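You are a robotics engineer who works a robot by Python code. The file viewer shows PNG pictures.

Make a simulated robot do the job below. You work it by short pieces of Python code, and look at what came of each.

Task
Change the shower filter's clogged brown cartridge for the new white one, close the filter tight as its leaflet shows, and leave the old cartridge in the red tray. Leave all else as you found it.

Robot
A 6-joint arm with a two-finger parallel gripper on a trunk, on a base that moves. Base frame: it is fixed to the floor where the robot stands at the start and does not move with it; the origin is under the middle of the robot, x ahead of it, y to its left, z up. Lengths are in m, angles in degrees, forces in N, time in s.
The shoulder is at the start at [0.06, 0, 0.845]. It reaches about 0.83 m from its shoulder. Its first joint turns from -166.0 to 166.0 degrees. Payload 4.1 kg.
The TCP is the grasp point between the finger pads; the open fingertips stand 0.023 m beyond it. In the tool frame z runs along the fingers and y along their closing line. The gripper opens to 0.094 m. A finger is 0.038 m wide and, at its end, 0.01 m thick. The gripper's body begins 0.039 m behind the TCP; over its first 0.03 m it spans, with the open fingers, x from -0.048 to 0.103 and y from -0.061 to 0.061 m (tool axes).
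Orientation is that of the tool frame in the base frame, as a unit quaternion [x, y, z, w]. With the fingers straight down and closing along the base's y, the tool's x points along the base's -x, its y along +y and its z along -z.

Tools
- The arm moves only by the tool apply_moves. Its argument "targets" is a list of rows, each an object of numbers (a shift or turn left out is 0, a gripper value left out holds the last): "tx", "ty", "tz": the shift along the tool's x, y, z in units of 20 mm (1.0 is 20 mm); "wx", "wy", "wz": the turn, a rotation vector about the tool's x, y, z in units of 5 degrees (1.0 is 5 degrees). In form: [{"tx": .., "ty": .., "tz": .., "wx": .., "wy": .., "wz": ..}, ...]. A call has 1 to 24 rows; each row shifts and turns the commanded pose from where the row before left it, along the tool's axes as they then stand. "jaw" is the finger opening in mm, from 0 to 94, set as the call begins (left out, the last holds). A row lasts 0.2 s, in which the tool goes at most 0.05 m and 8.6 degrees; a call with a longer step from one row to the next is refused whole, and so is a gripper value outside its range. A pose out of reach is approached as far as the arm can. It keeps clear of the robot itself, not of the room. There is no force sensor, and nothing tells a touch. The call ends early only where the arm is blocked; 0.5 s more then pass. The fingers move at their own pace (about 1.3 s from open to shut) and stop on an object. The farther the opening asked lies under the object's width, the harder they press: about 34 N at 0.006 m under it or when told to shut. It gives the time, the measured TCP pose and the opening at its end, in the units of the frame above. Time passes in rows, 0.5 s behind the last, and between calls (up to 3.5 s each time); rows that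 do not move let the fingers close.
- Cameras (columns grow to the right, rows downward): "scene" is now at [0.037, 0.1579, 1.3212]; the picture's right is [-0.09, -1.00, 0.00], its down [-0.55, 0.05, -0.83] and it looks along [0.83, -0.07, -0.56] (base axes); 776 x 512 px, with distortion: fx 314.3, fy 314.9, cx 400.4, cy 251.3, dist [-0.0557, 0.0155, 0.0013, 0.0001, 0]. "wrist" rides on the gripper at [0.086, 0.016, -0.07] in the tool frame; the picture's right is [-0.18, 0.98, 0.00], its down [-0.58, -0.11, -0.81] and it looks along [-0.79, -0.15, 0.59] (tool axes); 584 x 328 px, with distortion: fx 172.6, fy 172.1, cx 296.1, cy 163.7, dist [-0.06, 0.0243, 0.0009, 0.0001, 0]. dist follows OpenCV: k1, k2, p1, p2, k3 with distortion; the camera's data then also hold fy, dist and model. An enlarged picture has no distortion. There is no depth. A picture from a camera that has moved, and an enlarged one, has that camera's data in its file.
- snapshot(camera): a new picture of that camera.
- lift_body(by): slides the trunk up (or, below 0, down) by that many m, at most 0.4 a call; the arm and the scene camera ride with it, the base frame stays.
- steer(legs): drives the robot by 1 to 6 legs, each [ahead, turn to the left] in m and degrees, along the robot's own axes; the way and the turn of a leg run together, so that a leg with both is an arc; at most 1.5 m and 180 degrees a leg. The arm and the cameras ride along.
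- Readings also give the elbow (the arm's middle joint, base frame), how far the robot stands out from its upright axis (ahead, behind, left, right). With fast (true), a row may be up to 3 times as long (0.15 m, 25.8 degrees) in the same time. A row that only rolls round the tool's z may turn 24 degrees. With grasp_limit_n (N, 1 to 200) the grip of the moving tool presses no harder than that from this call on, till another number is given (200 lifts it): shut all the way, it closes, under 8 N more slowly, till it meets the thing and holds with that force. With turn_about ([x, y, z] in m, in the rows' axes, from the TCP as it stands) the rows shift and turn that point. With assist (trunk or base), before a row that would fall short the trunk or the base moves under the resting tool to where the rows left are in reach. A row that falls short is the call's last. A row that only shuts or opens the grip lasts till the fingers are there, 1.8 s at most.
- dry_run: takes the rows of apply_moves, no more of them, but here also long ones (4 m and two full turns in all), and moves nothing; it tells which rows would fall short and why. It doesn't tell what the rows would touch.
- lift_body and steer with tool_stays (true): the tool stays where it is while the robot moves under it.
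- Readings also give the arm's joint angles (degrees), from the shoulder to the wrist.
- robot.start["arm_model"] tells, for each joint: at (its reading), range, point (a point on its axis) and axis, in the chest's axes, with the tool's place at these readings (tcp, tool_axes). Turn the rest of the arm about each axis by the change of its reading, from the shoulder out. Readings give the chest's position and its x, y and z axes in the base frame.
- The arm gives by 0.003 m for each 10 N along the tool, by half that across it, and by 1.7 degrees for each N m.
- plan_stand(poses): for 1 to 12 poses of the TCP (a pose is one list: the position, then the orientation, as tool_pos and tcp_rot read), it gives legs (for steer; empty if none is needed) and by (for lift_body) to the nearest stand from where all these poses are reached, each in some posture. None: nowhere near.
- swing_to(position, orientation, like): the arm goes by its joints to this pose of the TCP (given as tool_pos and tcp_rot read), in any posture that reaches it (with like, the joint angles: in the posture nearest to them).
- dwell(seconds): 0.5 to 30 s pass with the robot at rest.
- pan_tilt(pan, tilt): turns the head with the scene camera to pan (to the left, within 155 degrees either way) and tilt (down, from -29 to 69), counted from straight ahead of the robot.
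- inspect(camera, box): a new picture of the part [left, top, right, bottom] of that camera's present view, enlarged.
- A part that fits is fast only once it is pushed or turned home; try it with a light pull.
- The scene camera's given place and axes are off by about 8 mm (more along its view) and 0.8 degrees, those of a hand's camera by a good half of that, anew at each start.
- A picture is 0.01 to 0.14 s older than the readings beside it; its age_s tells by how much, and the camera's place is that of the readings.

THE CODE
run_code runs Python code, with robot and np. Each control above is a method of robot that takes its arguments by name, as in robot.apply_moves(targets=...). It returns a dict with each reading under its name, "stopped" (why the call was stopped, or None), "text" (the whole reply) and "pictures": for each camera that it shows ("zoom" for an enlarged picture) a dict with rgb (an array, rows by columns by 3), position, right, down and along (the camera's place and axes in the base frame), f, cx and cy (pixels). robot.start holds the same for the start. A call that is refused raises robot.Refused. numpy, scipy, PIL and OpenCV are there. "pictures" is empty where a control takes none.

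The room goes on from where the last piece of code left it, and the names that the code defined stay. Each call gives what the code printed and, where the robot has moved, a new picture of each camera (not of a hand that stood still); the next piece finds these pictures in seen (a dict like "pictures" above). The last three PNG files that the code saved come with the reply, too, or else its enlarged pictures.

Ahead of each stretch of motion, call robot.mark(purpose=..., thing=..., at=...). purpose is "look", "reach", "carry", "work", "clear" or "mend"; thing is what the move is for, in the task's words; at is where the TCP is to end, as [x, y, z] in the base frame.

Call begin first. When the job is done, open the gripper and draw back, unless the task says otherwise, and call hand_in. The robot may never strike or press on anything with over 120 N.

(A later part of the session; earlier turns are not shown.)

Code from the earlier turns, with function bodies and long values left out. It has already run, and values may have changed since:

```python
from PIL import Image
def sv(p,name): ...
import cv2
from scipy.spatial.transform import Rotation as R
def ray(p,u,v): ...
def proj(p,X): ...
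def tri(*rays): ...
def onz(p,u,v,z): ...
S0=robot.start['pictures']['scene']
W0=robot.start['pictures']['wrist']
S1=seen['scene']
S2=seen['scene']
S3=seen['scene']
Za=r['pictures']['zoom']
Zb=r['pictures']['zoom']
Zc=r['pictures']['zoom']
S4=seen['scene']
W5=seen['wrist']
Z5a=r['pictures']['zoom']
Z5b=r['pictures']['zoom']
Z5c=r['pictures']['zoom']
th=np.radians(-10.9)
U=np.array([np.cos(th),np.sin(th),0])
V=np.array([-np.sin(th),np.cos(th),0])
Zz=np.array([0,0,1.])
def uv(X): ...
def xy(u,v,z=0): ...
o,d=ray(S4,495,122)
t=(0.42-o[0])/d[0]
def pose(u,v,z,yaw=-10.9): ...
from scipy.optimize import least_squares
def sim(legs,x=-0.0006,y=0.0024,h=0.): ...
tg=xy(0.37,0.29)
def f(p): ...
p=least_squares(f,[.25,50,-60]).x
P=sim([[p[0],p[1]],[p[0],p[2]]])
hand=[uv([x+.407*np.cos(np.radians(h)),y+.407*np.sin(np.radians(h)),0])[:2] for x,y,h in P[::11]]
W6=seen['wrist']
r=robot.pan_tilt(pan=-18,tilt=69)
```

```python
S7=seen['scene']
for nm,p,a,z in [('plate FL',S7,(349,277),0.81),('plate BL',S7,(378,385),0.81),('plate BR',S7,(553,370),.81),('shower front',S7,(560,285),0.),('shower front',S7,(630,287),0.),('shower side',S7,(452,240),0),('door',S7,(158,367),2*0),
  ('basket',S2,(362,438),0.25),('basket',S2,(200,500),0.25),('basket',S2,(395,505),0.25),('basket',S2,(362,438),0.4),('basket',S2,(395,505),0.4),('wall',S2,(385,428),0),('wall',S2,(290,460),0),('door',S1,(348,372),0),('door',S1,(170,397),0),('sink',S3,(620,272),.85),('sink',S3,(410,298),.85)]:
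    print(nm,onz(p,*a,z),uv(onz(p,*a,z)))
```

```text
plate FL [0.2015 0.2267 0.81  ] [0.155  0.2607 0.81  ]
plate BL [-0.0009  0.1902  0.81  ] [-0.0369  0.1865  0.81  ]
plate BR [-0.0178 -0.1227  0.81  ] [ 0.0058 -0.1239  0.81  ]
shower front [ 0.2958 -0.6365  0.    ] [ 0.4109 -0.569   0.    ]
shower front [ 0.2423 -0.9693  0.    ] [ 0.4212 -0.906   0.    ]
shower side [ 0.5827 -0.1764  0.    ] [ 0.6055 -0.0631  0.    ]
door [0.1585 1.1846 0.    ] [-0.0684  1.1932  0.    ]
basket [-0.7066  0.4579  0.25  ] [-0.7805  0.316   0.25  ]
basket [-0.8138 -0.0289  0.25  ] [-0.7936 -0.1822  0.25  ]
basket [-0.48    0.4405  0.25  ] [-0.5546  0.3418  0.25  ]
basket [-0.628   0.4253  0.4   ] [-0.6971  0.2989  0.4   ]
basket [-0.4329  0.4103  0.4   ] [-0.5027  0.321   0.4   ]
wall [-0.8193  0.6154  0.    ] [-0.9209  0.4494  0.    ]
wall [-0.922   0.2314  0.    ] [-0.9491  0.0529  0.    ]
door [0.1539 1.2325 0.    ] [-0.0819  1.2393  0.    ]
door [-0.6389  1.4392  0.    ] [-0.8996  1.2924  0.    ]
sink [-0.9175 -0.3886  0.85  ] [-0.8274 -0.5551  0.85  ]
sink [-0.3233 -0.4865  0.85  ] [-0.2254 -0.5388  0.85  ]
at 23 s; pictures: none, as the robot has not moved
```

```python
def foot(n=12):
    a=np.linspace(-1,1,n);o=np.ones(n)
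    return np.concatenate([np.c_[a,o],np.c_[a,-o],np.c_[o,a],np.c_[-o,a]])*[0.256,0.268]
F=foot(25)
def clear(P):
    c1=[];c2=[]
    for x,y,h in P:
        a=np.radians(h)-th;c=uv([x,y,0])[:2]
        pts=c+F@np.array([[np.cos(a),np.sin(a)],[-np.sin(a),np.cos(a)]])
        du=0.395-pts[:,0];dv=pts[:,1]+0.06
        d=np.where((du>0)|(dv>0),np.hypot(np.maximum(du,0),np.maximum(dv,0)),np.maximum(du,dv))
        c1.append(d.min());c2.append(pts[:,0].min()+0.5)
    return np.array(c1),np.array(c2)
from scipy.optimize import minimize
tg=xy(0.37,0.30)
def legs_of(p): return [[p[0],p[1]*100],[p[2],p[3]*100],[p[4],p[5]*100],[p[6],0]]
def cost(p):
    P=sim(legs_of(p),0.0404,0.0033,10.6);e=P[-1];c1,c2=clear(P[4::5])
    req=np.minimum(0.065,0.02+np.arange(len(c1))*0.005)
    return 1e3*((e[0]-tg[0])**2+(e[1]-tg[1])**2+((e[2]+11)/100)**2)+2e3*np.sum(np.maximum(req-c1,0)**2)+2e3*np.sum(np.maximum(.07-c2,0)**2)+0.3*(abs(p[0])+abs(p[2])+abs(p[4])+abs(p[6]))+0.15*(abs(p[1])+abs(p[3])+abs(p[5]))
res=minimize(cost,[-.09,.2,.15,.4,.3,-.8,.15],method='BFGS');p=res.x
L=[[round(float(a),3),round(float(b),1)] for a,b in legs_of(p)];print(L)
P=sim(L,0.0404,0.0033,10.6);c1,c2=clear(P[4::5]);print(c1,c2.min(),uv([*P[-1][:2],0]),P[-1])
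```

```text
[[-0.105, 25.7], [0.428, -0.0], [0.089, -47.3], [0.048, 0.0]]
[0.0226 0.0261 0.0302 0.0347 0.0397 0.0451 0.051  0.0574 0.0648 0.0735
 0.0649 0.0649 0.0649 0.065  0.065  0.065  0.065  0.065  0.065  0.0651
 0.0757 0.0844 0.0915 0.097  0.1007 0.1027 0.103  0.1014 0.0981 0.0923
 0.0923 0.0923 0.0923 0.0922 0.0922 0.0922 0.0922 0.0922 0.0922 0.0922] 0.08250650172098983 [0.3712 0.3006 0.    ] [  0.4213   0.225  -11.    ]
at 23 s; pictures: none, as the robot has not moved
```

```python
robot.mark(purpose='mend',thing='way round the shower corner to the shower filter',at=[0.82,0.155,1.18])
r=robot.steer(legs=L); print(r['text'])
if not r['stopped']:
    r=robot.pan_tilt(pan=-15,tilt=45); print(r['tool_pos'])
```

```text
time_s: 29.4
tool_pos: [0.8255, 0.176, 1.181]
tcp_rot: [0.079, 0.997, 0.0, 0.0]
gripper_width: 0.0942
joint angles: [-2.1, -3.8, 0.0, 88.3, 0.0, 95.5, 2.1]
elbow: [0.4984, 0.2179, 1.2917]
trunk travel left (down, up): [-0.405, 0.185]
robot x, y, heading: [0.4215, 0.226, -9.1]
stands out: [0.455, 0.263, 0.274, 0.268]
chest position: [0.4228, 0.2274, 0.9745]
chest axes: [[0.9874, -0.1582, -0.0004], [0.1582, 0.9874, -0.0001], [0.0004, 0.0, 1.0]]
head pan, tilt: [-18.0, 68.7]
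[0.8253, 0.1759, 1.1803]
at 31 s; pictures: scene, wrist
```

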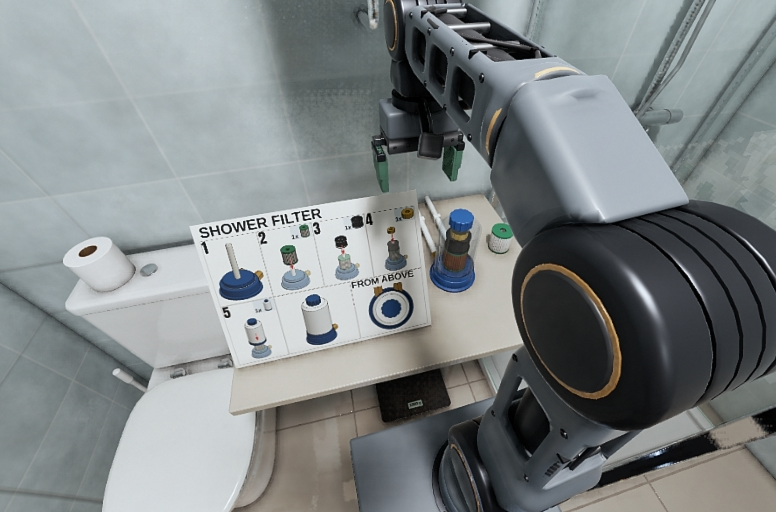

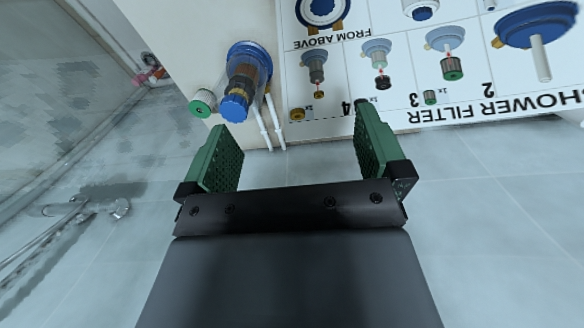

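```python
S8=seen['scene'];W8=seen['wrist'];last=r
PICS={}
def zoom(cam,box,name,fn=None):
    z=robot.inspect(camera=cam,box=[int(round(b)) for b in box])['pictures']['zoom'];z['cam']=cam
    z['tool_pos']=np.array(last['tool_pos']);z['tcp_rot']=np.array(last['tcp_rot'])
    PICS[name]=z
    if fn: sv(z,fn)
    return z
Z8a=zoom('scene',[405,200,535,300],'8a','a.png')
Z8b=zoom('wrist',[175,35,325,135],'8b','b.png')
Z8c=zoom('scene',[355,110,485,200],'8c','c.png')
for z in (Z8a,Z8b,Z8c,S8,W8): print({k:v for k,v in z.items() if k!='rgb'})
```

```text
{'position': array([0.4695, 0.3649, 1.433 ]), 'right': array([-0.4092, -0.9125,  0.0001]), 'down': array([-0.6453,  0.2893, -0.707 ]), 'along': array([ 0.6451, -0.2893, -0.7072]), 'f': 1598.0, 'cx': 30.0, 'cy': 263.8, 'age_s': 0.033, 'cam': 'scene', 'tool_pos': array([0.8253, 0.1759, 1.1803]), 'tcp_rot': array([0.08 , 0.997, 0.   , 0.   ])}
{'position': array([0.7419, 0.2056, 1.251 ]), 'right': array([ 0.3394,  0.9407, -0.0003]), 'down': array([ 0.5561, -0.2003,  0.8067]), 'along': array([ 0.7587, -0.2739, -0.591 ]), 'f': 535.1, 'cx': 441.0, 'cy': 416.6, 'age_s': 0.019, 'cam': 'wrist', 'tool_pos': array([0.8253, 0.1759, 1.1803]), 'tcp_rot': array([0.08 , 0.997, 0.   , 0.   ])}
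{'position': array([0.4695, 0.3649, 1.433 ]), 'right': array([-0.4092, -0.9125,  0.0001]), 'down': array([-0.6453,  0.2893, -0.707 ]), 'along': array([ 0.6451, -0.2893, -0.7072]), 'f': 1750.4, 'cx': 276.6, 'cy': 798.6, 'age_s': 0.033, 'cam': 'scene', 'tool_pos': array([0.8253, 0.1759, 1.1803]), 'tcp_rot': array([0.08 , 0.997, 0.   , 0.   ])}
{'position': array([0.4695, 0.3649, 1.433 ]), 'right': array([-0.4092, -0.9125,  0.0001]), 'down': array([-0.6453,  0.2893, -0.707 ]), 'along': array([ 0.6451, -0.2893, -0.7072]), 'f': 314.3, 'cx': 400.4, 'cy': 251.3, 'fy': 314.9, 'dist': array([-0.0557,  0.0155,  0.0013,  0.0001,  0.    ]), 'model': 'radial', 'age_s': 0.033}
{'position': array([0.7419, 0.2056, 1.251 ]), 'right': array([ 0.3394,  0.9407, -0.0003]), 'down': array([ 0.5561, -0.2003,  0.8067]), 'along': array([ 0.7587, -0.2739, -0.591 ]), 'f': 172.6, 'cx': 296.1, 'cy': 163.7, 'fy': 172.1, 'dist': array([-0.06  ,  0.0243,  0.0009,  0.0001,  0.    ]), 'model': 'radial', 'age_s': 0.019}
at 31 s; pictures: a.png, b.png, c.png
```

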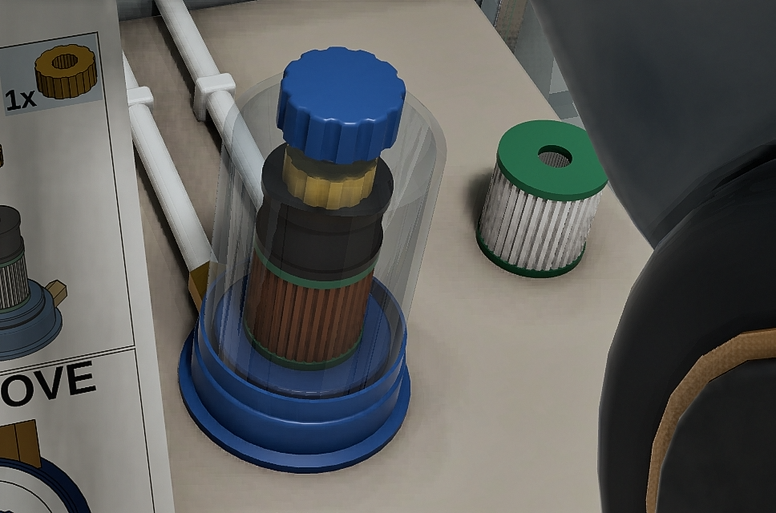

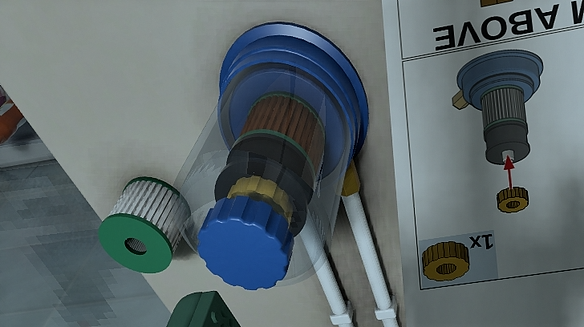

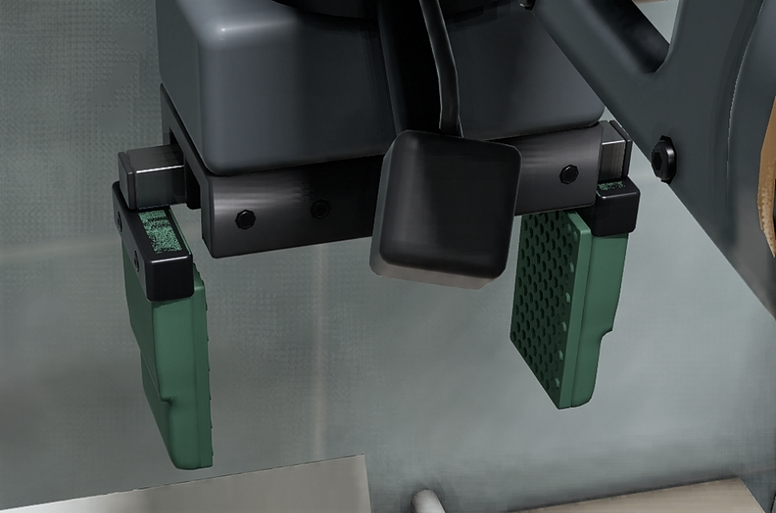

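```python
print('knob',tri(ray(Z8a,342,85),ray(Z8b,245,256)),tri(ray(Z8a,342,85),ray(Z5a,283,131)),tri(ray(Z8b,245,256),ray(Z5c,317,242)))
print('cart',tri(ray(Z8a,554,156),ray(Z8b,135,245)),tri(ray(Z8a,554,156),ray(Z5a,520,248)),tri(ray(Z8b,135,245),ray(Z5c,166,185)))
print('pipe clip',tri(ray(Z8a,214,84),ray(Z8b,342,320)))
from PIL import ImageDraw
def tool(r): return np.array(r['tool_pos']),R.from_quat(r['tcp_rot'])
def fingers(r,w=None):
    p,Rt=tool(r);w=r['gripper_width'] if w is None else w
    return np.array([p+Rt.apply([sx*.019,sy*w/2,.023]) for sy in (-1,1) for sx in (-1,1)])
print(proj(Z8c,fingers(last)))
print(proj(W8,fingers(last)))
Z8d=zoom('wrist',[165,110,265,210],'8d','a.png');Z8e=zoom('wrist',[335,90,435,200],'8e','b.png')
print(proj(Z8d,fingers(last)),proj(Z8e,fingers(last)))
```

```text
knob (array([0.8516, 0.0697, 1.0556]), [np.float64(0.004231619974177922), np.float64(0.00423161997417776)]) (array([0.8938, 0.0322, 1.0183]), [np.float64(0.0026588845721883547), np.float64(0.0026588845721883547)]) (array([0.8896, 0.0291, 0.9903]), [np.float64(0.0016878526920110436), np.float64(0.001687852692010975)])
cart (array([ 0.8906, -0.0898,  0.9277]), [np.float64(0.00823376092437075), np.float64(0.00823376092437069)]) (array([ 0.9287, -0.1384,  0.8895]), [np.float64(0.001944590975232063), np.float64(0.0019445909752319123)]) (array([ 0.9203, -0.1391,  0.8619]), [np.float64(0.0019254117420058536), np.float64(0.0019254117420058373)])
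pipe clip (array([0.9836, 0.038 , 0.9519]), [np.float64(0.00036865483516758347), np.float64(0.0003686548351673969)])
[[512.3094 410.8088]
 [561.4008 485.3167]
 [191.2743 459.3046]
 [224.0044 539.3658]]
[[247.218  155.5631]
 [225.2446 122.0375]
 [359.8041 141.7597]
 [366.0705 100.0196]]
[[399.8327 150.2389]
 [328.1532  42.2605]
 [758.2326 105.9559]
 [780.0358 -29.2811]] [[-111.2649  196.347 ]
 [-176.2954   98.3846]
 [ 213.8902  156.1717]
 [ 233.671    33.4791]]
at 31 s; pictures: a.png, b.png
```

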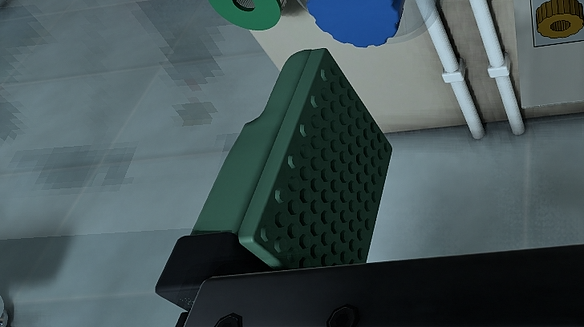

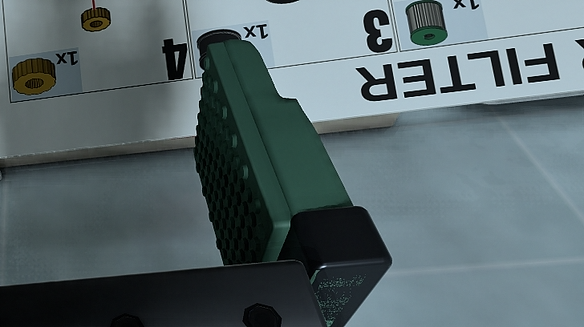

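```python
def enh(z,fn,g=0.6,scale=2):
    im=(255*(z['rgb']/255.)**g).astype(np.uint8)
    Image.fromarray(im).resize((im.shape[1]*scale,im.shape[0]*scale),Image.BICUBIC).save(fn)
Z8f=zoom('wrist',[205,117,255,165],'8f');Z8g=zoom('wrist',[345,95,395,150],'8g')
enh(Z8f,'a.png');enh(Z8g,'b.png')
print(2*proj(Z8f,fingers(last)),2*proj(Z8g,fingers(last)),Z8f['f'],Z8g['f'])
Z8h=zoom('scene',[362,135,475,200],'8h');enh(Z8h,'c.png')
```

```text
[[ 823.4009  526.9494]
 [ 521.204    71.7178]
 [2334.3966  340.2546]
 [2426.3178 -229.8978]] [[ -847.1104   719.3121]
 [-1107.9947   326.3141]
 [  457.3207   558.1399]
 [  536.6756    65.9317]] 1149.9 992.7
at 31 s; pictures: a.png, b.png, c.png
```

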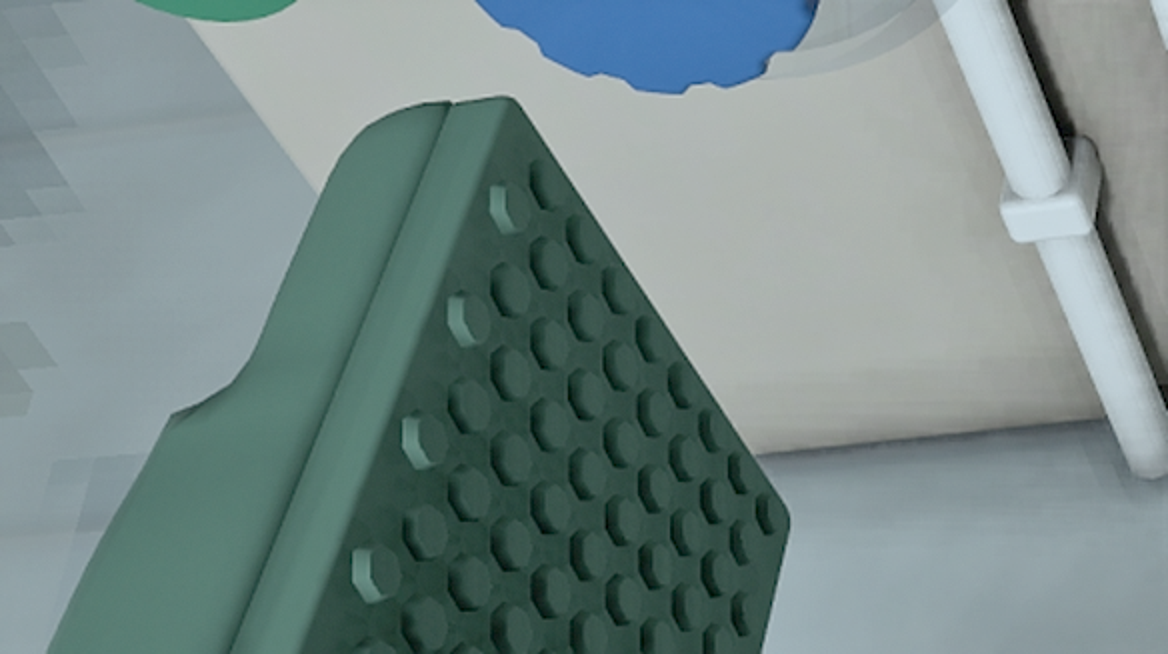

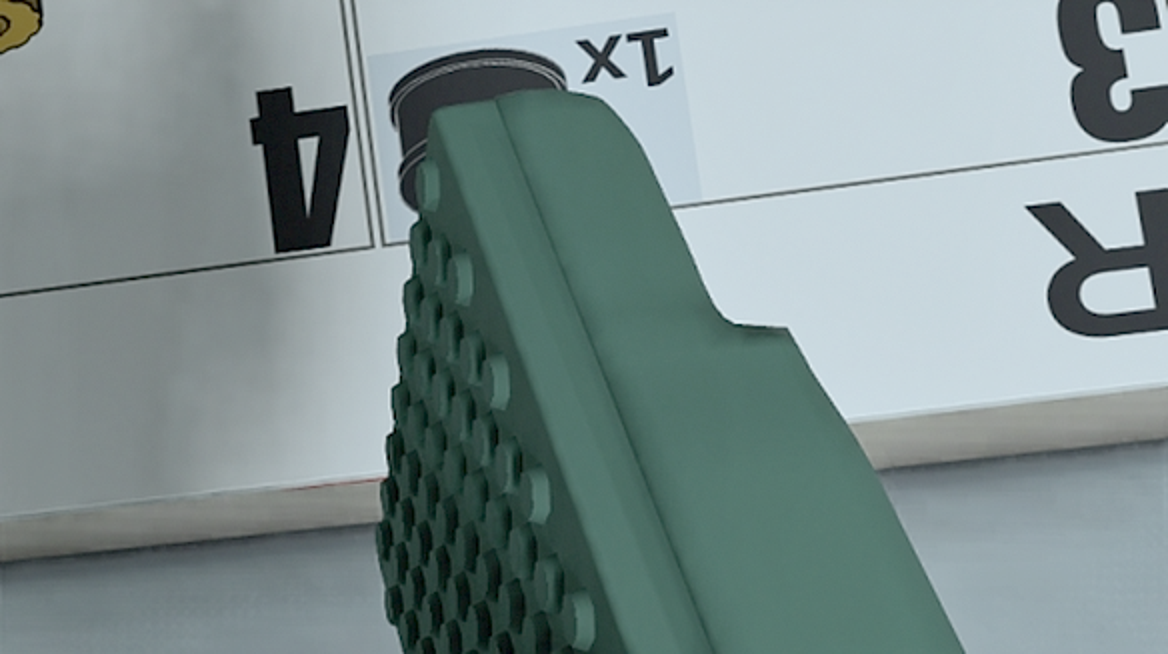

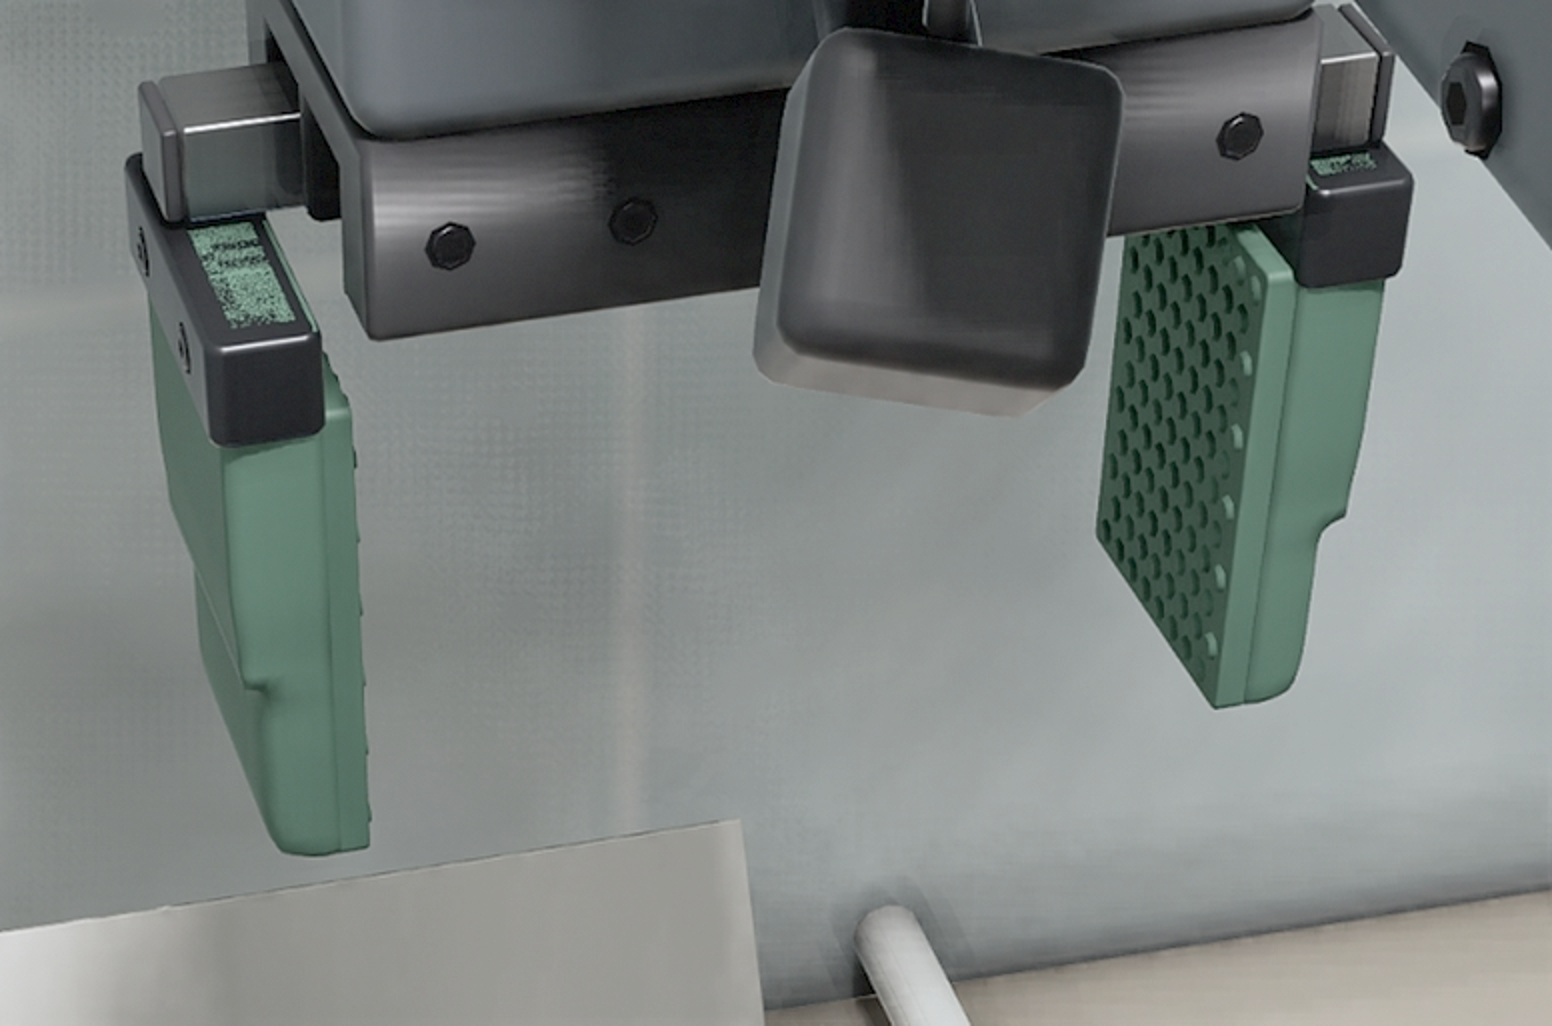

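```python
Z8i=zoom('wrist',[170,170,290,240],'8i');enh(Z8i,'a.png')
Z8j=zoom('wrist',[305,160,425,235],'8j');enh(Z8j,'b.png')
Z8k=zoom('scene',[185,180,440,420],'8k');enh(Z8k,'c.png',1)
Z8l=zoom('wrist',[275,0,450,135],'8l');Z8m=zoom('wrist',[410,0,584,130],'8m')
Z8n=zoom('scene',[310,185,440,340],'8n');Z8o=zoom('scene',[188,200,330,370],'8o')
```

```text
at 31 s; pictures: a.png, b.png, c.png
```

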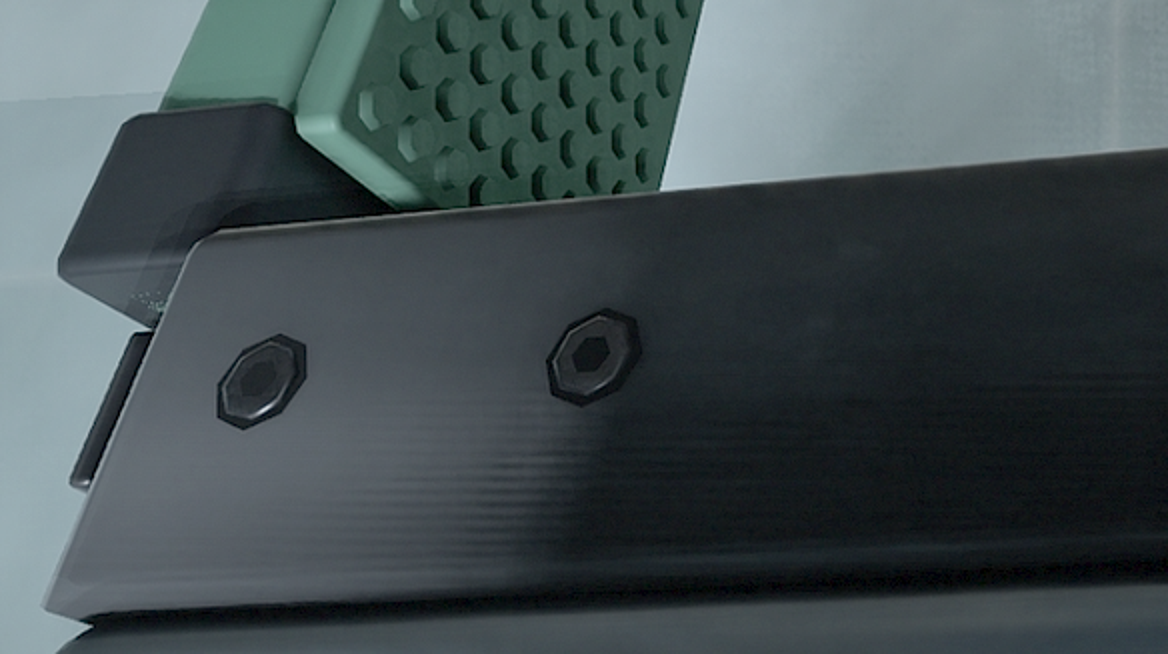

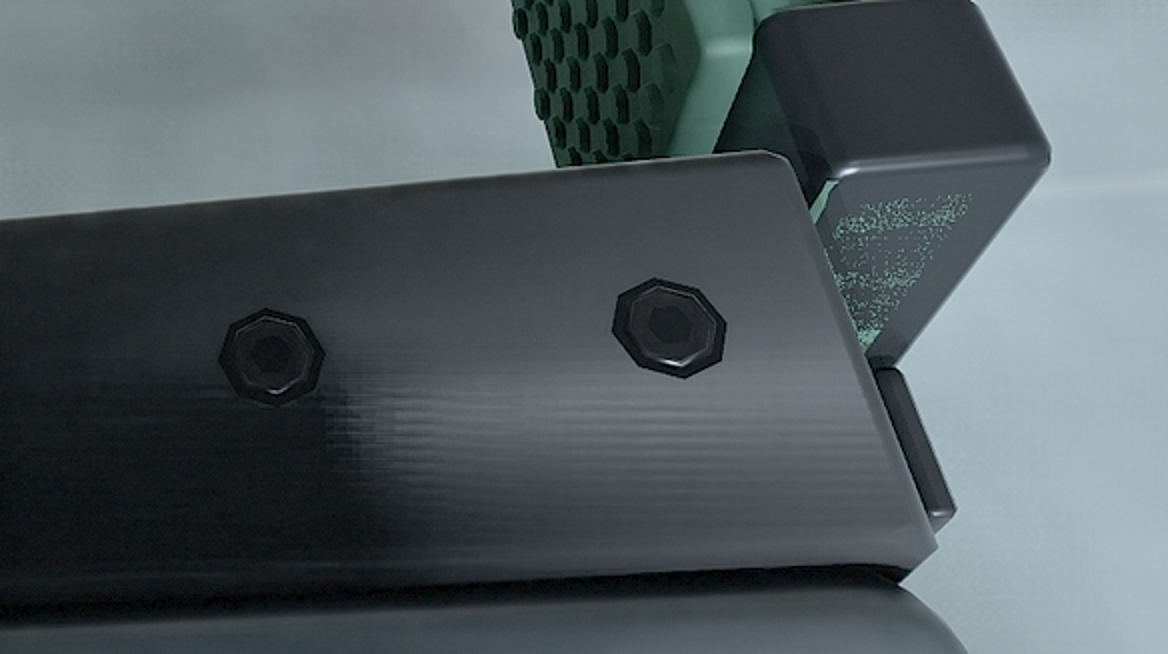

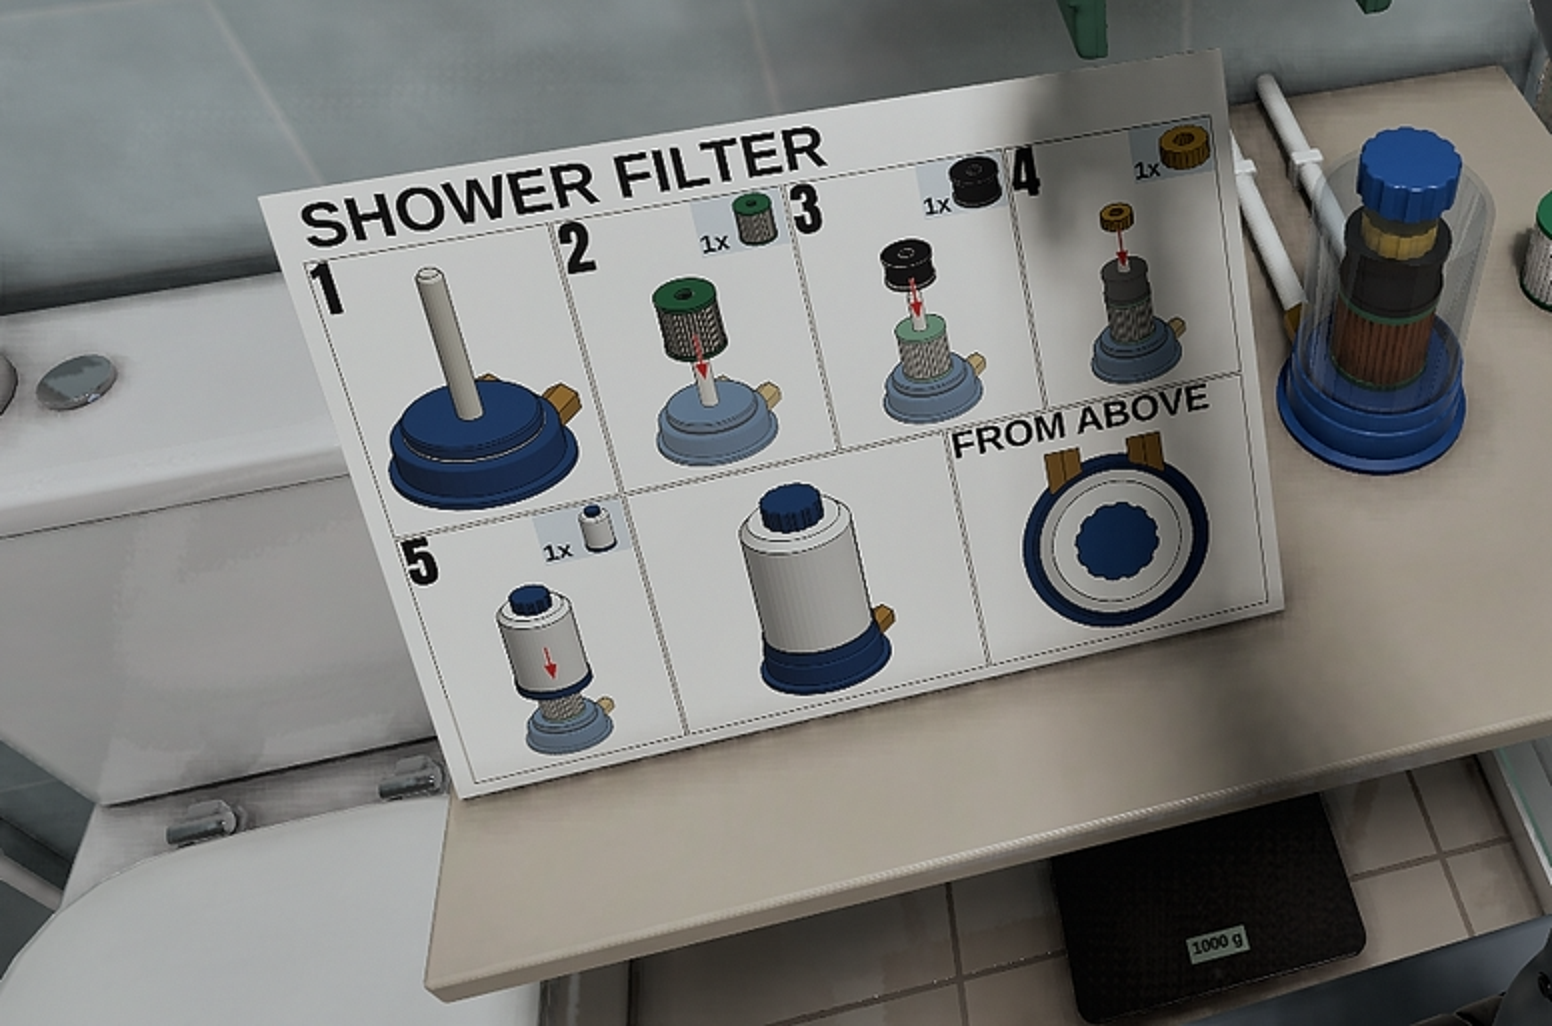

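```python
for nm,z,cam in [('Za',Za,'scene'),('Zb',Zb,'scene'),('Zc',Zc,'wrist'),('5a',Z5a,'scene'),('5b',Z5b,'scene'),('5c',Z5c,'wrist')]:
    z['cam']=cam;PICS[nm]=z
for k,z in PICS.items(): z['grp']={'Z':'A','5':'B','8':'C'}[k[0]]
def Cm(p):
    M=np.stack([p['right'],p['down'],p['along']],1).astype(float);u_,s_,v_=np.linalg.svd(M);return u_@v_
# leaflet corners in the reference picture 8k
ref=PICS['8k'];c8=np.array([(259,196),(1220,48),(1284,608),(461,797)],np.float32)/2
Wd,Hd=840,600
dst=np.array([(0,0),(Wd,0),(Wd,Hd),(0,Hd)],np.float32)
Href=cv2.getPerspectiveTransform(dst,c8)
def gray(z): return cv2.cvtColor(z['rgb'],cv2.COLOR_RGB2GRAY)
def rect(z,H): 
    g=cv2.warpPerspective(gray(z),H,(Wd,Hd),flags=cv2.INTER_CUBIC|cv2.WARP_INVERSE_MAP)
    m=cv2.warpPerspective(np.ones(z['rgb'].shape[:2],np.uint8),H,(Wd,Hd),flags=cv2.INTER_NEAREST|cv2.WARP_INVERSE_MAP)
    return g,m
G0,_=rect(ref,Href)
L3s=np.array([(1.0107,0.5412,1.0841),(0.9396,0.1247,1.0865),(0.7977,0.1483,0.819),(0.869,0.565,0.817)])
feat=cv2.goodFeaturesToTrack(G0,70,0.03,55,mask=np.pad(np.ones((Hd-60,Wd-60),np.uint8),30))[:,0].round().astype(int)
def match(z,H,srch,hw=24):
    g,m=rect(z,H);out=[]
    for i,(x,y) in enumerate(feat):
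        if m[y-hw:y+hw+1,x-hw:x+hw+1].min()==0: continue
        x0,y0=max(0,x-hw-srch),max(0,y-hw-srch)
        c=cv2.matchTemplate(g[y0:y+hw+srch+1,x0:x+hw+srch+1],G0[y-hw:y+hw+1,x-hw:x+hw+1],cv2.TM_CCOEFF_NORMED)
        j,k=np.unravel_index(c.argmax(),c.shape)
        if c.max()<0.72 or j in(0,c.shape[0]-1) or k in(0,c.shape[1]-1): continue
        dx=.5*(c[j,k-1]-c[j,k+1])/(c[j,k-1]-2*c[j,k]+c[j,k+1]);dy=.5*(c[j-1,k]-c[j+1,k])/(c[j-1,k]-2*c[j,k]+c[j+1,k])
        q=cv2.perspectiveTransform(np.array([[[x0+k+dx+hw,y0+j+dy+hw]]],float),H)[0,0]
        out.append((i,q))
    return out
def leafmatch(z,L3):
    H=cv2.getPerspectiveTransform(dst,proj(z,L3).astype(np.float32))
    for s in (70,15,6):
        o=match(z,H,s)
        if len(o)<5: return []
        H2,inl=cv2.findHomography(np.array([feat[i] for i,_ in o],float),np.array([q for _,q in o]),cv2.RANSAC,2.5)
        if H2 is None: return []
        H=H2
    return [a for a,b in zip(o,inl[:,0]) if b]
OBS=[] # (pic,point name,u,v,sigma)
for k in ['8k','8n','8o','Zb','5b','Zc','8l','8m']:
    z=PICS[k];L3=L3s-(np.array([0.005,0,0.028]) if z['cam']=='wrist' else 0)
    o=leafmatch(z,L3);print(k,len(o))
    for i,q in o: OBS.append((k,'L%d'%i,q[0],q[1],0.6))
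```

```text
8k 70
8n 40
8o 50
Zb 49
5b 62
Zc 43
8l 31
8m 28
at 31 s; pictures: none, as the robot has not moved
```

```python
OBS+= [('Za','knob',238,102,2),('5a','knob',283,131,2),('8a','knob',342,85,2),('5c','knob',317,242,2),('8b','knob',245,256,2),
 ('5a','cart',520,248,1),('8a','cart',554,156,1),('5c','cart',166,185,1),('8b','cart',135,245,1),
 ('Zb','FL',190,419,1.5),('Zc','FL',385,52,1.5),('5b','FL',61,396,1.5),('8k','FL',212,493,1.5),
 ('5a','BRc',577,123,2),('8k','BRc',751,33,2),('5c','BRc',134,260,2),
 ('8k','lTR',610,24,1),('5b','lTR',453,103,1),('5a','lTR',126,10,1.5),('8h','lTR',370,410,2),
 ('8k','lBR',642,304,1),('5a','lBR',110,496,1.5),('Za','lBR',93,407,1.5),('5c','lBR',412,18,1.5)]
# gripper-fixed points: name -> function of geometry g
GP={'mn':lambda g:[g[0],-.0471-g[1],.023+g[2]],'mf':lambda g:[-g[0],-.0471-g[1],.023+g[2]],'pn':lambda g:[g[0],.0471+g[1],.023+g[2]],'pf':lambda g:[-g[0],.0471+g[1],.023+g[2]],
 'mr':lambda g:[g[0]-.0004,-.0471-g[1]-.0004,g[3]],'pr':lambda g:[g[0]-.0004,.0471+g[1]+.0004,g[3]],
 's1p':lambda g:[g[4],g[6],g[5]],'s1m':lambda g:[g[4],-g[6],g[5]],'s2p':lambda g:[g[4],g[7],g[5]],'s2m':lambda g:[g[4],-g[7],g[5]]}
GOBS=[('8f','mn',256.5,46.5,2),('8h','mn',608,355.5,1.5),('8f','mf',396,258.5,2),('8h','mf',548,270,1.5),('8g','pn',216,53,2),('8h','pn',184,425,1.5),('8g','pf',191,280,4),
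 ('8i','mr',165,62,2),('8h','mr',635,140,2),('8j','pr',352,23,2),('8h','pr',173,208,2.5),
 ('8i','s1m',131,191,.7),('8i','s2m',297,178,.7),('8j','s2p',136,179,.7),('8j','s1p',335,164,.7),('8h','s1p',225,122.5,.7),('8h','s2p',316,110,.7),('8h','s1m',619.5,67.5,.7)]
# nominal wrist camera in the tool frame (from the start picture)
R0=R.from_quat([0,1,0,0]).as_matrix()
print(R0.T@Cm(W0),R0.T@(W0['position']-np.array(robot.start['tool_pos'])),R0.T@Cm(W5))
Rt8=R.from_euler('z',-9.13,degrees=True).as_matrix()@R0
print(Rt8.T@Cm(W8),Rt8.T@(W8['position']-np.array(last['tool_pos'])))
print(R0.T@(W5['position']-np.array([0.4066, 0.0131, 1.3301])), R.from_quat([-0.094,0.996,0,0]).inv().apply(W6['position']-np.array([0.4406, 0.0923, 1.1803])))
```

```text
[[-0.1844 -0.5821 -0.7919]
 [ 0.9828 -0.1086 -0.1491]
 [ 0.0008 -0.8058  0.5922]] [ 0.086   0.019  -0.0705] [[-0.184  -0.5812 -0.7927]
 [ 0.9829 -0.1092 -0.148 ]
 [-0.0005 -0.8064  0.5914]]
[[-0.1858 -0.5808 -0.7926]
 [ 0.9826 -0.1096 -0.1501]
 [ 0.0003 -0.8067  0.591 ]] [ 0.0871  0.0161 -0.0707]
[ 0.0857  0.0168 -0.0704] [ 0.0849  0.0165 -0.0707]
at 31 s; pictures: none, as the robot has not moved
```

```python
def orth(M): u_,s_,v_=np.linalg.svd(M);return u_@v_
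CW_R=orth(R0.T@Cm(W0)+R0.T@Cm(W5)+Rt8.T@Cm(W8));CW_t=np.array([.086,.0163,-.0704])
# tool pose of each group of pictures
TP={'A':(np.array([.4068,.0126,1.0497]),R0),'B':(np.array([.4066,.0131,1.3301]),R0),'C':(np.array([.8253,.176,1.1805]),Rt8)}
def pin(z,Xc): return np.array([z['cx']+z['f']*Xc[0]/Xc[2],z['cy']+z['f']*Xc[1]/Xc[2]])
def rv(w): return R.from_rotvec(w).as_matrix()
def BA(verbose=True,sig_tool={}):
    grs=sorted(TP);names=sorted({o[1] for o in OBS});cnt={n:[o for o in OBS if o[1]==n] for n in names}
    names=[n for n in names if len({(PICS[o[0]]['grp'],PICS[o[0]]['cam']) for o in cnt[n]})>1];ix={n:i for i,n in enumerate(names)}
    obs=[o for o in OBS if o[1] in ix]
    X0=np.array([tri(*[ray(PICS[o[0]],o[2],o[3]) for o in cnt[n]])[0] for n in names])
    g0=np.array([.0185,.0006,0,-.025,.024,-.047,.036,.02]);gs=np.array([.0005,.0004,.0004,.02,.02,.02,.02,.02])
    ng=len(grs);n0=12+8+12*ng
    def cams(x):
        out={};tp={}
        for j,gk in enumerate(grs):
            e=x[20+12*j:32+12*j];p,Rt=TP[gk];p=p+e[:3];Rt=rv(e[3:6])@Rt;tp[gk]=(p,Rt)
            out[gk,'wrist']=(p+Rt@(CW_t+x[0:3]),Rt@CW_R@rv(x[3:6]))
            zs=[z for z in PICS.values() if z['grp']==gk and z['cam']=='scene']
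            if zs:
                M=Cm(zs[0]);out[gk,'scene']=(zs[0]['position']+M@x[6:9]+e[6:9],rv(e[9:12])@M@rv(x[9:12]))
        return out,tp
    keyo=[(PICS[o[0]]['grp'],PICS[o[0]]['cam']) for o in obs]
    io=np.array([ix[o[1]] for o in obs]);K=np.array([[PICS[o[0]][k] for k in('f','cx','cy')] for o in obs]);Y=np.array([o[2:5] for o in obs],float)
    def res(x):
        C,tp=cams(x);X=x[n0:].reshape(-1,3);g=g0+x[12:20]
        Ps=np.array([C[k][0] for k in keyo]);Ms=np.array([C[k][1] for k in keyo])
        Xc=np.einsum('nij,ni->nj',Ms,X[io]-Ps)
        r1=((K[:,1:]+K[:,:1]*Xc[:,:2]/Xc[:,2:])-Y[:,:2])/Y[:,2:]
        r2=[]
        for k,n,u_,v_,s in GOBS:
            z=PICS[k];p,Rt=tp[z['grp']];o,M=C[z['grp'],z['cam']]
            r2.append((pin(z,M.T@(p+Rt@np.array(GP[n](g))-o))-[u_,v_])/s)
        pr=[x[0:3]/.003,x[3:6]/.006,x[6:9]/[.006,.006,.01],x[9:12]/.012,x[12:20]/gs]
        for j,gk in enumerate(grs): pr.append(x[20+12*j:32+12*j]/np.repeat([sig_tool.get(gk,.0008),.0012,.001,.0012],3))
        return np.concatenate([r1.ravel(),np.ravel(r2)]+pr)
    x=np.concatenate([np.zeros(n0),X0.ravel()])
    s=least_squares(res,x,x_scale=.001,loss='soft_l1',f_scale=2,max_nfev=30);x=s.x;r_=res(x)
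    cov=np.linalg.inv(s.jac.T@s.jac);sd=np.sqrt(np.diag(cov))
    if verbose:
        print('rms',np.sqrt(np.mean(r_[:2*len(obs)]**2)),'grip res',r_[2*len(obs):2*len(obs)+2*len(GOBS)].round(1))
        print('wrist dt mm',x[:3]*1e3,'+-',sd[:3]*1e3,'dr deg',np.degrees(x[3:6]),np.degrees(sd[3:6]))
        print('scene dt mm',x[6:9]*1e3,'+-',sd[6:9]*1e3,'dr deg',np.degrees(x[9:12]),np.degrees(sd[9:12]));print('geom',g0+x[12:20])
        for j,gk in enumerate(grs): print(gk,(x[20+12*j:32+12*j]*1e3).round(1))
    X=x[n0:].reshape(-1,3);C,tp=cams(x)
    return x[:12],{n:X[i] for n,i in ix.items()},C,tp
CAL,PTS,CAMS,TPF=BA()
for n in PTS:
    if n[0]!='L': print(n,PTS[n],uv(PTS[n]))
```

```text
rms 0.4606445872258963 grip res [-1.4  0.1 -1.  -0.7  0.8 -2.  -1.4  0.1  1.8 -2.4  0.7 -0.6  0.6 -1.8
  2.5 -0.2 -0.7 -0.3  0.6  0.1  0.4 -0.6  1.5 -0.3 -1.4  1.  -1.2 -0.2
  0.1  0.2 -0.9  0.5  0.1  0.1  1.4  0.4]
wrist dt mm [ 6.8206  4.8097 -9.3259] +- [0.6403 0.2503 3.4129] dr deg [-0.6333 -0.3014  0.1085] [0.207  0.1253 0.0634]
scene dt mm [-1.7811  5.598  -6.0849] +- [1.7711 2.9964 3.3253] dr deg [-0.2408  0.3069  0.4633] [0.1717 0.1406 0.1004]
geom [ 0.0187  0.001  -0.0042 -0.0319  0.0263 -0.052   0.04    0.022 ]
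A [ 0.7  0.8  3.2 -0.6 -1.1 -0.3  1.5  0.  -1.1 -1.6  0.6 -0.3]
B [ 0.2  0.3  0.6  0.1 -1.2  0.4 -0.7  0.2  0.1 -0.6  0.6  1.2]
C [ 2.6 -1.9 11.8 -1.1  0.7 -3.3 -0.8 -0.3  0.9  2.4 -6.1 -4.1]
BRc [ 1.1502 -0.2554  0.8208] [ 1.1777 -0.0333  0.8208]
FL [0.7819 0.5881 0.8044] [0.6566 0.7253 0.8044]
cart [ 0.9194 -0.1412  0.8814] [0.9295 0.0352 0.8814]
knob [0.8885 0.0292 1.01  ] [0.8669 0.1966 1.01  ]
lBR [0.7812 0.1474 0.8193] [0.7393 0.2925 0.8193]
lTR [0.9249 0.1227 1.0824] [0.885  0.2954 1.0824]
at 31 s; pictures: none, as the robot has not moved
```

```python
import inspect as _i
_ls=least_squares
def least_squares_plain(res,x,**k):
    s=_ls(res,x,x_scale='jac',method='lm',max_nfev=20000);print('cost',s.cost,s.nfev);return s
least_squares=least_squares_plain
CAL,PTS,CAMS,TPF=BA()
least_squares=_ls
for n in PTS:
    if n[0]!='L': print(n,PTS[n],uv(PTS[n]))
```

```text
cost 45.02899318792399 5
rms 0.28233135984704977 grip res [-0.8 -0.6 -0.9 -0.2 -0.3 -0.7 -0.4 -1.3  0.2 -0.3  0.2 -0.3 -0.4 -0.6
  1.2 -0.6 -0.1 -0.4  0.8  0.3 -0.1 -0.6  0.  -0.3 -0.1  0.8 -0.  -0.3
 -0.3  0.2 -0.5  0.3  0.3 -0.   0.4  0.4]
wrist dt mm [ 5.4177  3.5922 -6.063 ] +- [0.4345 0.1755 0.5901] dr deg [ 0.2799  0.1858 -0.1671] [0.1063 0.0909 0.0488]
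scene dt mm [ 4.1272 10.4206  3.8307] +- [1.3914 1.4642 1.7876] dr deg [-0.9442 -0.2724  0.3931] [0.1134 0.109  0.0817]
geom [ 0.0186  0.0007  0.0001 -0.0278  0.0261 -0.048   0.0393  0.0216]
A [ 0.1  0.5  0.3 -0.1 -0.1  0.1 -0.1 -0.1 -0.2  0.4 -0.2 -0.1]
B [-0.1 -0.  -0.1 -0.1  0.3 -0.1 -0.  -0.1 -0.1 -0.   0.3  0.2]
C [ 0.  -0.4  0.  -0.1 -0.1  0.2  0.1  0.1 -0.  -0.2  0.1 -0. ]
BRc [ 1.1464 -0.2466  0.7988] [ 1.1723 -0.0253  0.7988]
FL [0.7675 0.5874 0.7974] [0.6425 0.7219 0.7974]
cart [ 0.9178 -0.136   0.8614] [0.9269 0.04   0.8614]
knob [0.8859 0.0334 0.9922] [0.8636 0.2003 0.9922]
lBR [0.7749 0.1517 0.8051] [0.7322 0.2955 0.8051]
lTR [0.9216 0.1263 1.0645] [0.8811 0.2983 1.0645]
at 31 s; pictures: none, as the robot has not moved
```

```python
def setcam(z,o,M):
    z=dict(z);z['position']=o;z['right'],z['down'],z['along']=M.T;return z
def corr(z,cam=None,tp=None):
    cam=cam or z['cam']
    if z.get('grp') in TPF and tp is None and (z['grp'],cam) in CAMS: return setcam(z,*CAMS[z['grp'],cam])
    if cam=='scene':
        M=Cm(z);return setcam(z,z['position']+M@CAL[6:9],M@rv(CAL[9:12]))
    p,Rt=tp if tp is not None else TP[z['grp']]
    return setcam(z,p+Rt@(CW_t+CAL[:3]),Rt@CW_R@rv(CAL[3:6]))
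def circ(c,r,n=72,Rm=np.eye(3)):
    a=np.linspace(0,2*np.pi,n+1);return np.array(c)+(np.c_[r*np.cos(a),r*np.sin(a),0*a])@Rm.T
def overlay(z,curves,fn,scale=2,g=0.75,dots=True):
    im=Image.fromarray((255*(z['rgb']/255.)**g).astype(np.uint8));im=im.resize((im.width*scale,im.height*scale),Image.BICUBIC);d=ImageDraw.Draw(im)
    for c in curves:
        for u_,v_ in (proj(z,c)+.5)*scale-.5: d.ellipse([u_-1,v_-1,u_+1,v_+1],fill=(255,0,0))
    im.save(fn)
FC=PTS['knob'][:2].copy()
def prof(z,u_,v_,c=None):
    # point on the near side of the axis, in the vertical plane through camera and axis
    c=FC if c is None else c
    o,d=ray(z,u_,v_);h=np.r_[c-o[:2]];n=h/np.linalg.norm(h);t=(h@n)/(d[:2]@n);X=o+t*d
    return np.round([np.cross(n,X[:2]-c),X[2]],4)
za=corr(PICS['Za']);z8=corr(PICS['8a'])
for nm,a in [('knob L',(203,103)),('knob R',(273,105)),('knob L bottom',(203,129)),('nut L top',(211,150)),('nut R top',(264,152)),('nut L bot',(212,170)),('spacer L top',(199,172)),('spacer R top',(275,174)),('cart L top',(199,220)),('cart R top',(272,222)),('cart L bot',(201,280)),('cover L',(174,150)),('cover R',(301,153)),('rim L top',(171,284)),('rim L bot',(170,300)),('base L',(163,327))]:
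    print(nm,prof(za,*a))
PROF=[(.992,.0235),(.972,.0235),(.961,.018),(.946,.018),(.946,.027),(.905,.027),(.846,.027),(.845,.05),(.832,.05),(.805,.057)]
cs=[circ([*FC,z],r) for z,r in PROF]+[circ(PTS['cart'],.027),circ(PTS['cart']-[0,0,.0614],.027),circ(PTS['cart'],.008,24)]
overlay(z8,cs,'a.png');overlay(za,cs,'b.png');overlay(corr(PICS['8b']),cs,'c.png')
```

```text
knob L [0.0255 0.9917]
knob R [-0.0259  0.9908]
knob L bottom [0.0254 0.9713]
nut L top [0.0193 0.9546]
nut R top [-0.0204  0.9536]
nut L bot [0.0184 0.9383]
spacer L top [0.0283 0.9365]
spacer R top [-0.0293  0.9358]
cart L top [0.0282 0.8961]
cart R top [-0.0284  0.8954]
cart L bot [0.0264 0.843 ]
cover L [0.0471 0.9542]
cover R [-0.0481  0.9531]
rim L top [0.0504 0.8388]
rim L bot [0.0514 0.8241]
base L [0.0573 0.7985]
at 31 s; pictures: a.png, b.png, c.png
```

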